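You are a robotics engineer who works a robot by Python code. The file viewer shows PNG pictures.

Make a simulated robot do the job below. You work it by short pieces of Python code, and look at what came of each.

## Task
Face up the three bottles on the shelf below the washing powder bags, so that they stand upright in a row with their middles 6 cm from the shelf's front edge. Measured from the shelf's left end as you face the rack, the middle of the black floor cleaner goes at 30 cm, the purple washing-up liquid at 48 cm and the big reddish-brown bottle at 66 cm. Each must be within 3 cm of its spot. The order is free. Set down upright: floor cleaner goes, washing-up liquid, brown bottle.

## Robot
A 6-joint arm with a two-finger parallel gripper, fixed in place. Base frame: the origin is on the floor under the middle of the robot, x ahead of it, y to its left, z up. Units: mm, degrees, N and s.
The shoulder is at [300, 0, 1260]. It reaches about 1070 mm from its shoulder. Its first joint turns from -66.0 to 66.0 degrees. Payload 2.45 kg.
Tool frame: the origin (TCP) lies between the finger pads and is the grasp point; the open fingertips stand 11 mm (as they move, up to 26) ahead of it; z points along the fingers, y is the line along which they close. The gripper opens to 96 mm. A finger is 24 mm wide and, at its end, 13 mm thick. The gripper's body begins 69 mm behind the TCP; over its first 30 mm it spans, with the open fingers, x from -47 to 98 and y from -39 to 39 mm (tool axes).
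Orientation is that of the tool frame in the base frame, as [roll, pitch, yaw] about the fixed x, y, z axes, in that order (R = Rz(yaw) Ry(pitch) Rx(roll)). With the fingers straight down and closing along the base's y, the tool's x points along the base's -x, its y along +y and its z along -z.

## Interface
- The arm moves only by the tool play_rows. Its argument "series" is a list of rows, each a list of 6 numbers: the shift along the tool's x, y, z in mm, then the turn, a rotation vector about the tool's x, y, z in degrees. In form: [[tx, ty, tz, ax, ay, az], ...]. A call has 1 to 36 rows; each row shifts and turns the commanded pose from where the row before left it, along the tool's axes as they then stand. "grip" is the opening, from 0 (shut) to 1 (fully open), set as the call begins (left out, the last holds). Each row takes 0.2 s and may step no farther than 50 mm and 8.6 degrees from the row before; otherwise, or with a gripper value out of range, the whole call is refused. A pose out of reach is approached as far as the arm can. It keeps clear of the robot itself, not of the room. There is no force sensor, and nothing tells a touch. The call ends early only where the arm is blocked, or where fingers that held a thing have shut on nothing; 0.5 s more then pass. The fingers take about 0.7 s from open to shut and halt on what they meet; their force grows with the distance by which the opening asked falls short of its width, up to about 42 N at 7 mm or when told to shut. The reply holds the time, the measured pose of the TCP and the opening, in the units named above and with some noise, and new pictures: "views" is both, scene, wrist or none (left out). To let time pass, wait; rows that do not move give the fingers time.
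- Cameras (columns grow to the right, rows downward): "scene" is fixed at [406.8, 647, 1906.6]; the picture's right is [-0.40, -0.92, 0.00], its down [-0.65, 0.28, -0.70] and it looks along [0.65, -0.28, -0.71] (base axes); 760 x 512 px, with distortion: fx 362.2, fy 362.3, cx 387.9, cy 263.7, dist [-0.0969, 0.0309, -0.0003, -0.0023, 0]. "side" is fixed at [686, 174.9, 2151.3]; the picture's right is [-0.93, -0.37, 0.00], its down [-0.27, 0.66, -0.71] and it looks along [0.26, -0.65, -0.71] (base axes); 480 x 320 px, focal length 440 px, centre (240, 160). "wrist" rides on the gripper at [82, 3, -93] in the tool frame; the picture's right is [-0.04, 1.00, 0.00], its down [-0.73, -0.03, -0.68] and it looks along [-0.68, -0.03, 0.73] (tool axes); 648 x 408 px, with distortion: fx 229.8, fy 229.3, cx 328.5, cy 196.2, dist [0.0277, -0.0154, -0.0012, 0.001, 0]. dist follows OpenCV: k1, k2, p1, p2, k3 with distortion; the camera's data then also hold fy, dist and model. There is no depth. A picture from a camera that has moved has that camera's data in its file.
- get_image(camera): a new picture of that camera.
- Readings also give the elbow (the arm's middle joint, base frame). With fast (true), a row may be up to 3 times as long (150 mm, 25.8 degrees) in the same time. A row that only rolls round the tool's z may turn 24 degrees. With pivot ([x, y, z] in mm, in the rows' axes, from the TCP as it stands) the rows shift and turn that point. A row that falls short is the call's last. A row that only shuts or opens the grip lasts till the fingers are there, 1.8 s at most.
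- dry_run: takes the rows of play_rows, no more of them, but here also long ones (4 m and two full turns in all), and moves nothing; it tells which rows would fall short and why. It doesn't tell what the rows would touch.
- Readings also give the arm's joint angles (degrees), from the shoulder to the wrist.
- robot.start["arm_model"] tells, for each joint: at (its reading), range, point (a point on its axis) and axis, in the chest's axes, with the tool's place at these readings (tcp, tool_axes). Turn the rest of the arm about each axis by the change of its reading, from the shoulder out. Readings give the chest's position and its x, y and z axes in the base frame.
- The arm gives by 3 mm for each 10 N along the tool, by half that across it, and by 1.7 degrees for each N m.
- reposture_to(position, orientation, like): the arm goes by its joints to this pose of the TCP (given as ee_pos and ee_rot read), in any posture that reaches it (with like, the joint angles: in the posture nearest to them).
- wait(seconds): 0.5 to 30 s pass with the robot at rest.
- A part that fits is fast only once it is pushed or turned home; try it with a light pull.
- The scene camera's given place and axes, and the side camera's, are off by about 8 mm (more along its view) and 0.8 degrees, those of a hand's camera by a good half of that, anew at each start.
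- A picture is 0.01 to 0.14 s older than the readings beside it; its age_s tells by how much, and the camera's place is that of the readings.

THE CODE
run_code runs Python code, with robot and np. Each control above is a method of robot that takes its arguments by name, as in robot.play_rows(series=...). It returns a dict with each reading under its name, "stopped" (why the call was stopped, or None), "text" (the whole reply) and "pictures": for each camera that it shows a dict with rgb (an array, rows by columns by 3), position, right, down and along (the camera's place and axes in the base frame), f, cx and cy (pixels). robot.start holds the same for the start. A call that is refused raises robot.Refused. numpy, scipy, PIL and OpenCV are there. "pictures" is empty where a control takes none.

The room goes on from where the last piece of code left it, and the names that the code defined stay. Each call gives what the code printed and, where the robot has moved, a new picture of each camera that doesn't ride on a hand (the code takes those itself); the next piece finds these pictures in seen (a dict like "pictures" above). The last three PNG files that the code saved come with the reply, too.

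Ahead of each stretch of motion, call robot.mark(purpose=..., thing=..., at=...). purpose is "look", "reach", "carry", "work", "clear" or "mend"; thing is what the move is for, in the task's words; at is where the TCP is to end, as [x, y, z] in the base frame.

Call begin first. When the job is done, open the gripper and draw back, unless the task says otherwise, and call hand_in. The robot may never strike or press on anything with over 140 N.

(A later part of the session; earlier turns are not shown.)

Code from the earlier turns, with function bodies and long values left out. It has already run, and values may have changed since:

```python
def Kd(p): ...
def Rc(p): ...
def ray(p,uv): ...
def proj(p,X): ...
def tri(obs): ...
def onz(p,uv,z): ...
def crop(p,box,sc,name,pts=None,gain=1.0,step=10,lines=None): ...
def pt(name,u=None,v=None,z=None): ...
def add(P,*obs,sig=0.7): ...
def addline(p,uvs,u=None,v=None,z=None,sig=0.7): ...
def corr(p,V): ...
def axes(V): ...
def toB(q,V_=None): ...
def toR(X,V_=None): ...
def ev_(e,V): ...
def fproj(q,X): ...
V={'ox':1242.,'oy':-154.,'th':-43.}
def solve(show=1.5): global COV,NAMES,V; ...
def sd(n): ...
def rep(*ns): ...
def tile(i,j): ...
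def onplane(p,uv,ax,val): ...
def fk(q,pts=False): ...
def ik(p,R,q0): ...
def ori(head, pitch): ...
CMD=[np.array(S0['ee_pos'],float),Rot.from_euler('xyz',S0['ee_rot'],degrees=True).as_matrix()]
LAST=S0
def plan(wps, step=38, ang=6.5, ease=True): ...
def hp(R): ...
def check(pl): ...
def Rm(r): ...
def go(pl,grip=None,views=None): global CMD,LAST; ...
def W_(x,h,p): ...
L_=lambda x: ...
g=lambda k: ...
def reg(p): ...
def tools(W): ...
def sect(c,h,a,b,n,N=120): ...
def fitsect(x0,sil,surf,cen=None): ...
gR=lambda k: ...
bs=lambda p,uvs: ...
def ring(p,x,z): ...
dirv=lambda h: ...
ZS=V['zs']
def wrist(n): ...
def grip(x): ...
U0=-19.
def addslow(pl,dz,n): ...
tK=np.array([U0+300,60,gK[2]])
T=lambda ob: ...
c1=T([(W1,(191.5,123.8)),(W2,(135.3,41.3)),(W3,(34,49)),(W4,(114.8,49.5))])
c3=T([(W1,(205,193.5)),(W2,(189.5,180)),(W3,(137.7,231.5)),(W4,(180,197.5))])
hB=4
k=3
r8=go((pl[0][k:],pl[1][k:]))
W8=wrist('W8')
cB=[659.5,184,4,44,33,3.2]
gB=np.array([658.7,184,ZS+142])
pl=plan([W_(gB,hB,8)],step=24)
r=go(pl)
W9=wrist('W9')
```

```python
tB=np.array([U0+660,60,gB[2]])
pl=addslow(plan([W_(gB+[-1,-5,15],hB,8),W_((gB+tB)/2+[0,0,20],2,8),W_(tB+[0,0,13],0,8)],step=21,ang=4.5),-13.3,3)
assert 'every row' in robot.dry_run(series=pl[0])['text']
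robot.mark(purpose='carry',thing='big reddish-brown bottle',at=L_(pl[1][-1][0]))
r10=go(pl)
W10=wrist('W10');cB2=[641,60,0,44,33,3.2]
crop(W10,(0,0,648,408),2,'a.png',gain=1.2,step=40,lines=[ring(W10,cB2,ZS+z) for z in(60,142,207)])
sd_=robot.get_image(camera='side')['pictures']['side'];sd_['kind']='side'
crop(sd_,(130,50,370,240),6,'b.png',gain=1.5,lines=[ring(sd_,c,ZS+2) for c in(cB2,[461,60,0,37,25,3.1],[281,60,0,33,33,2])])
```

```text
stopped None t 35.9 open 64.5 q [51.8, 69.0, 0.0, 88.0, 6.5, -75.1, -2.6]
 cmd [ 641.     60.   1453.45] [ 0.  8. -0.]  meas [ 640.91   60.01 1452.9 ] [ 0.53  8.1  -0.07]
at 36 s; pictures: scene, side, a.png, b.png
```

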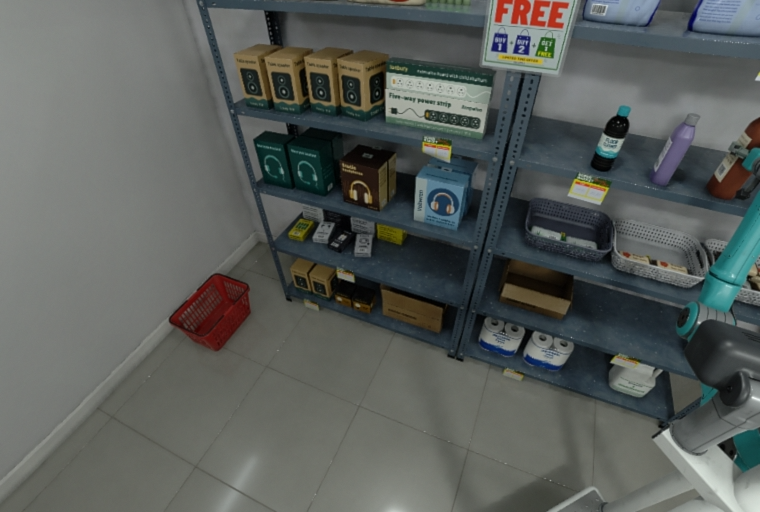

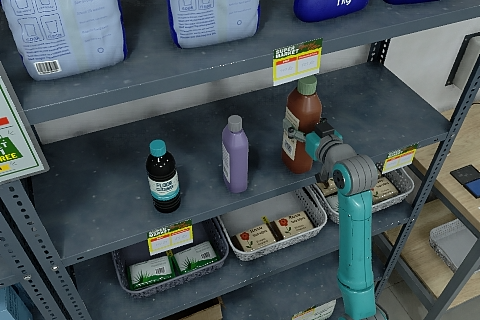

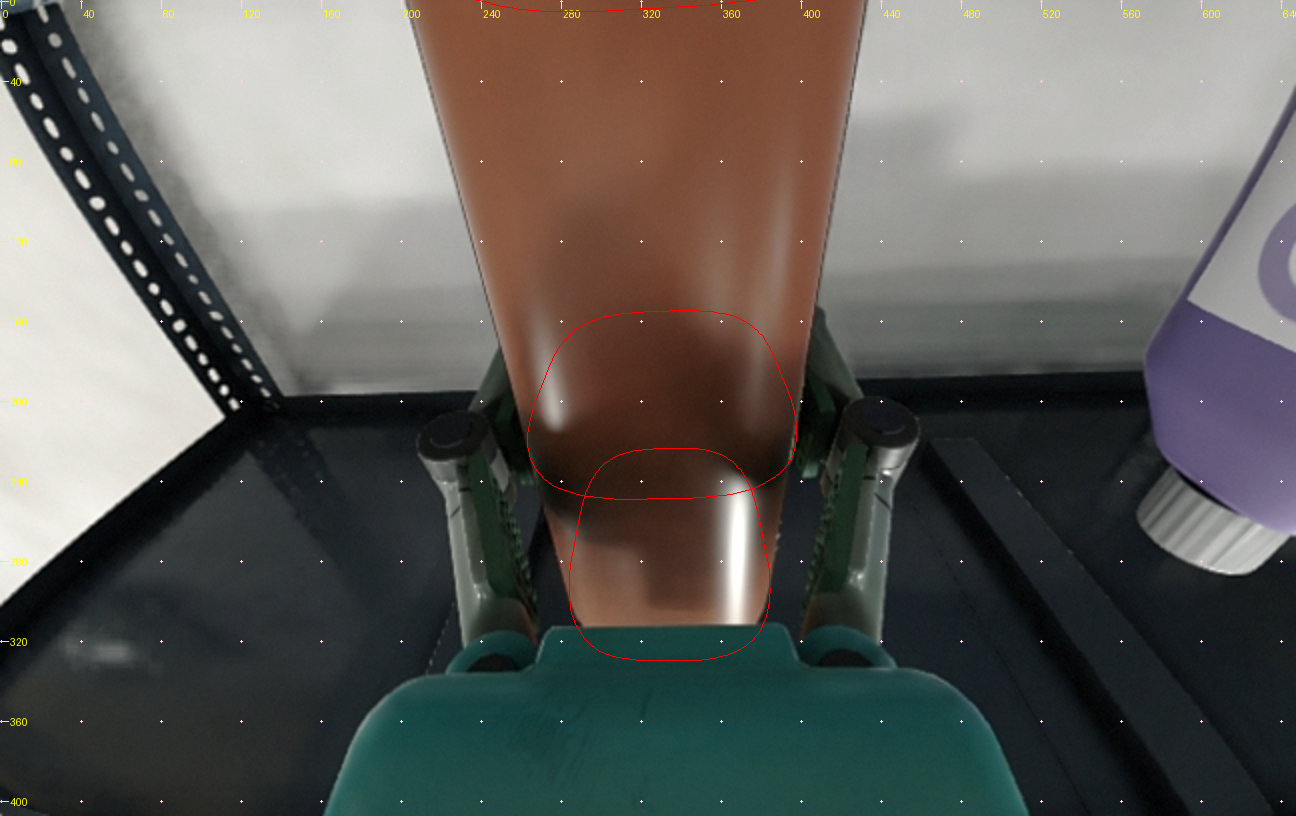

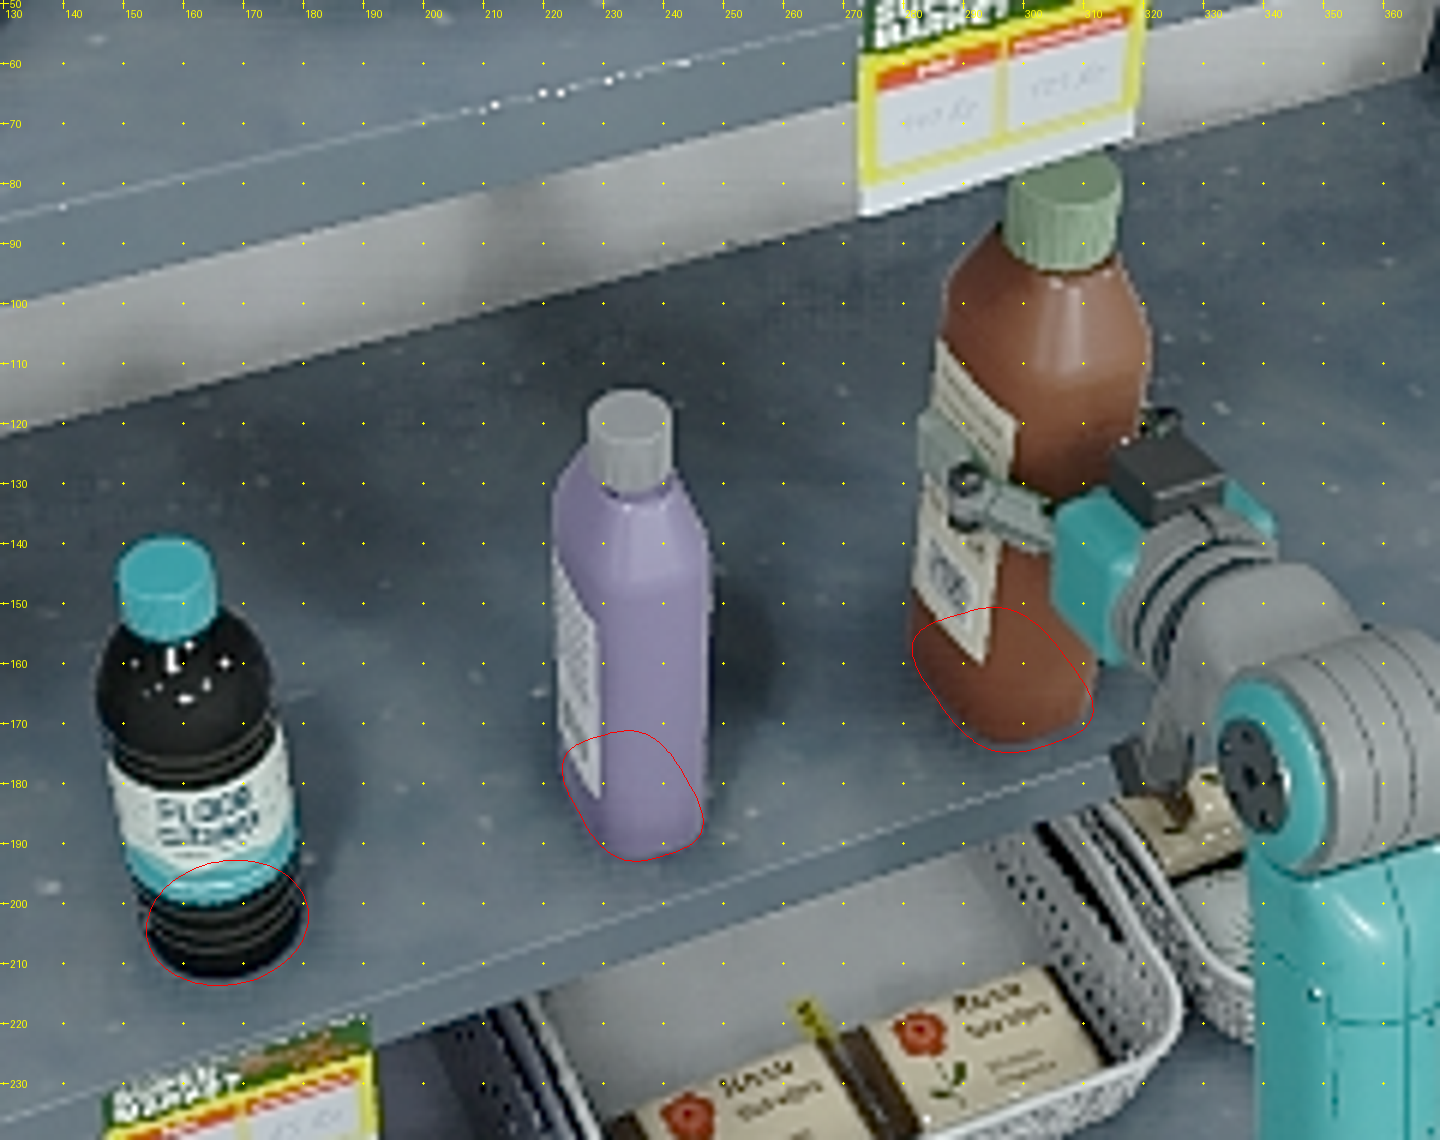

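```python
pl=plan([W_(tB+[0,-190,0],0,8)],step=32)
assert 'every row' in robot.dry_run(series=pl[0])['text']
robot.mark(purpose='clear',thing='big reddish-brown bottle',at=L_(pl[1][-1][0]))
r=grip(1);assert r['opening']>90
r11=go(pl)
W11=wrist('W11');crop(W11,(0,0,648,408),2,'a.png',gain=1.2,step=40,lines=[ring(W11,cB2,ZS+z) for z in(60,142,207)])
sd_=robot.get_image(camera='side')['pictures']['side'];sd_['kind']='side'
crop(sd_,(130,50,370,240),6,'b.png',gain=1.5,lines=[ring(sd_,c,ZS+2) for c in(cB2,[461,60,0,37,25,3.1],[281,60,0,33,33,2])])
for n,uv,z in[('K',(157,143.5),V['capK_z']),('P',(234.3,118.3),V['capP_z']),('B',(307.5,79),1583)]:
    print(n,onplane(sd_,uv,2,z)[:2]-[U0,0])
```

```text
stopped None t 36.9 open 96.1 q [52.0, 69.1, 0.0, 87.9, 7.2, -75.1, -2.9]
 cmd [ 641.     60.   1453.45] [ 0.  8. -0.]  meas [ 641.54   59.8  1454.2 ] [-0.07  8.1  -0.06]
stopped None t 38.9 open 96.1 q [54.9, 62.4, 0.0, 120.3, 10.0, -100.7, 0.5]
 cmd [ 641.   -130.   1453.75] [ 0.  8. -0.]  meas [ 640.03 -130.83 1452.8 ] [-0.07  8.1  -0.06]
K [300.01  61.74]
P [479.94  62.43]
B [658.75  60.84]
at 39 s; pictures: scene, side, a.png, b.png
```

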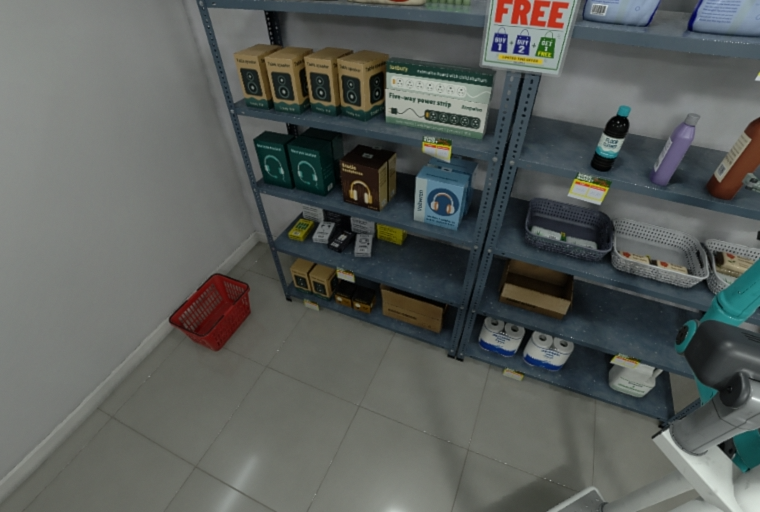

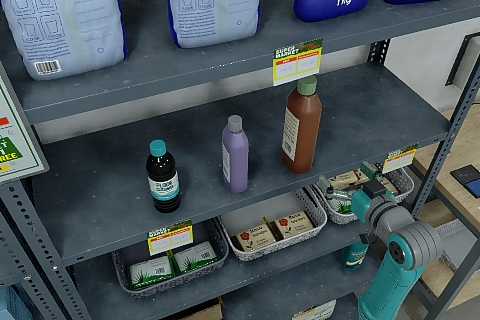

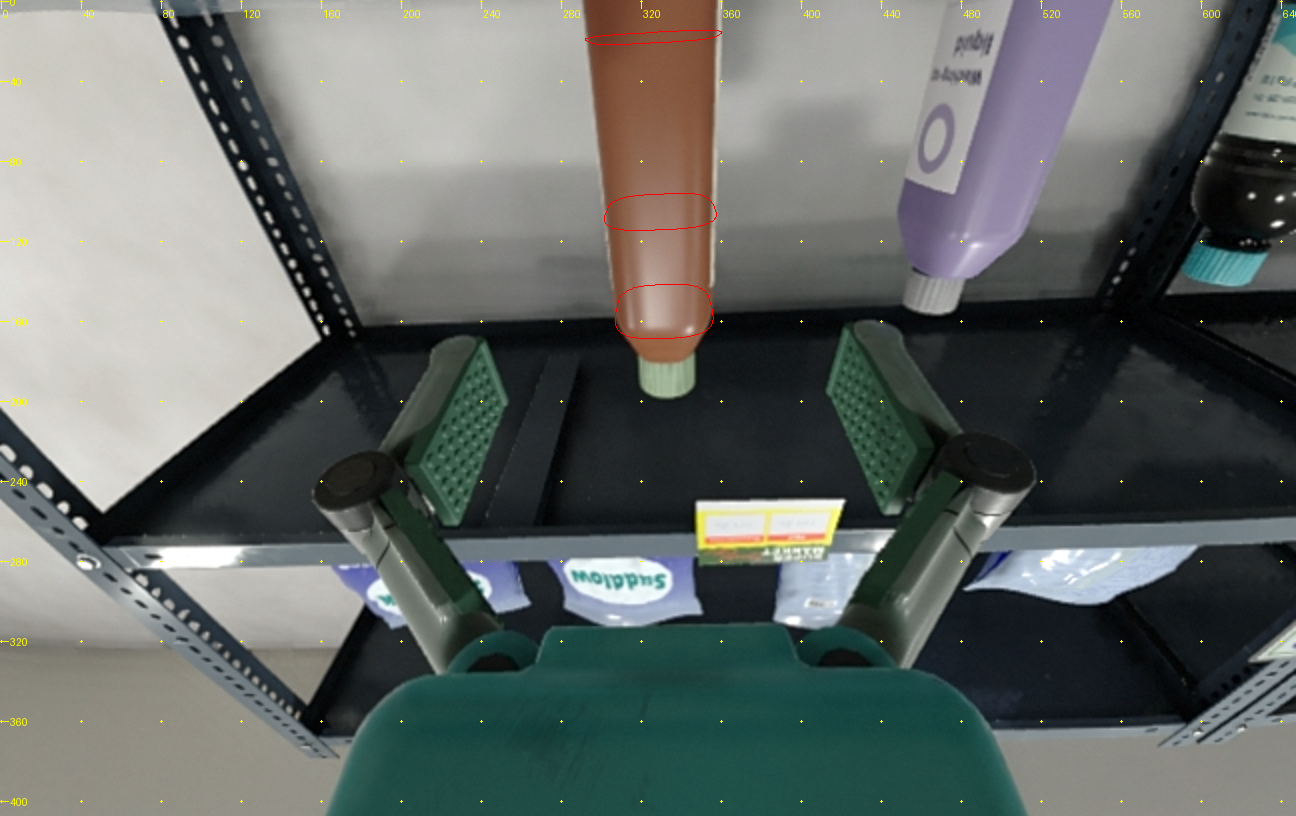

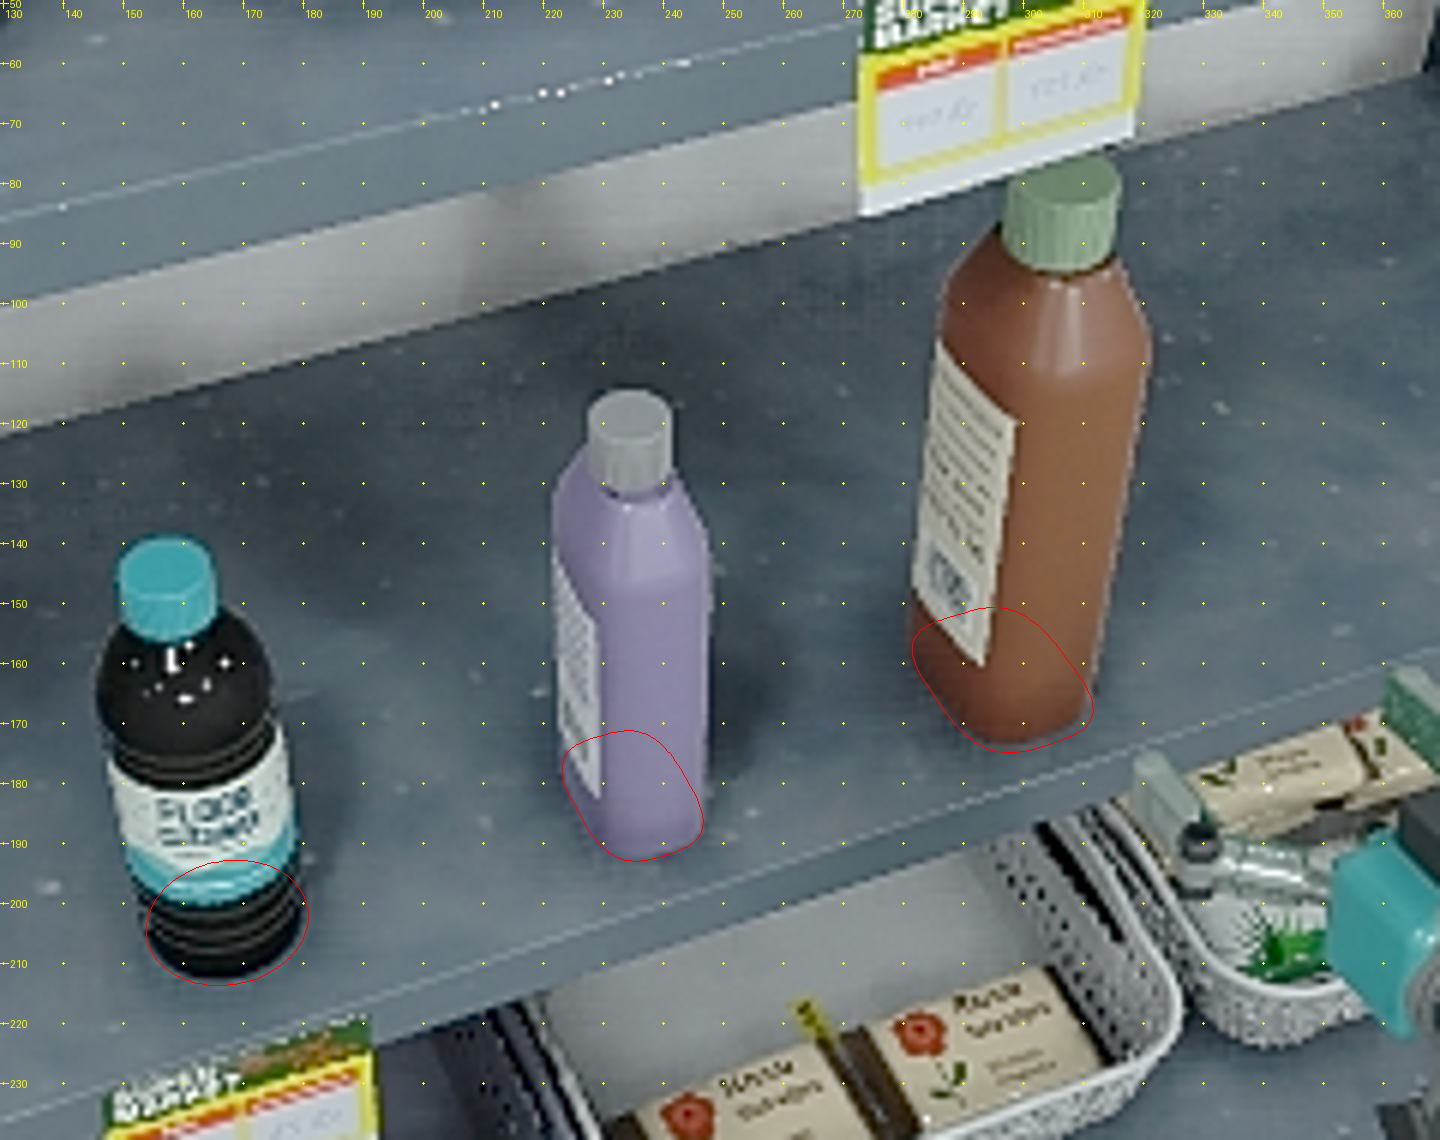

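Request:
hand_in()

```text
Handed in.
```

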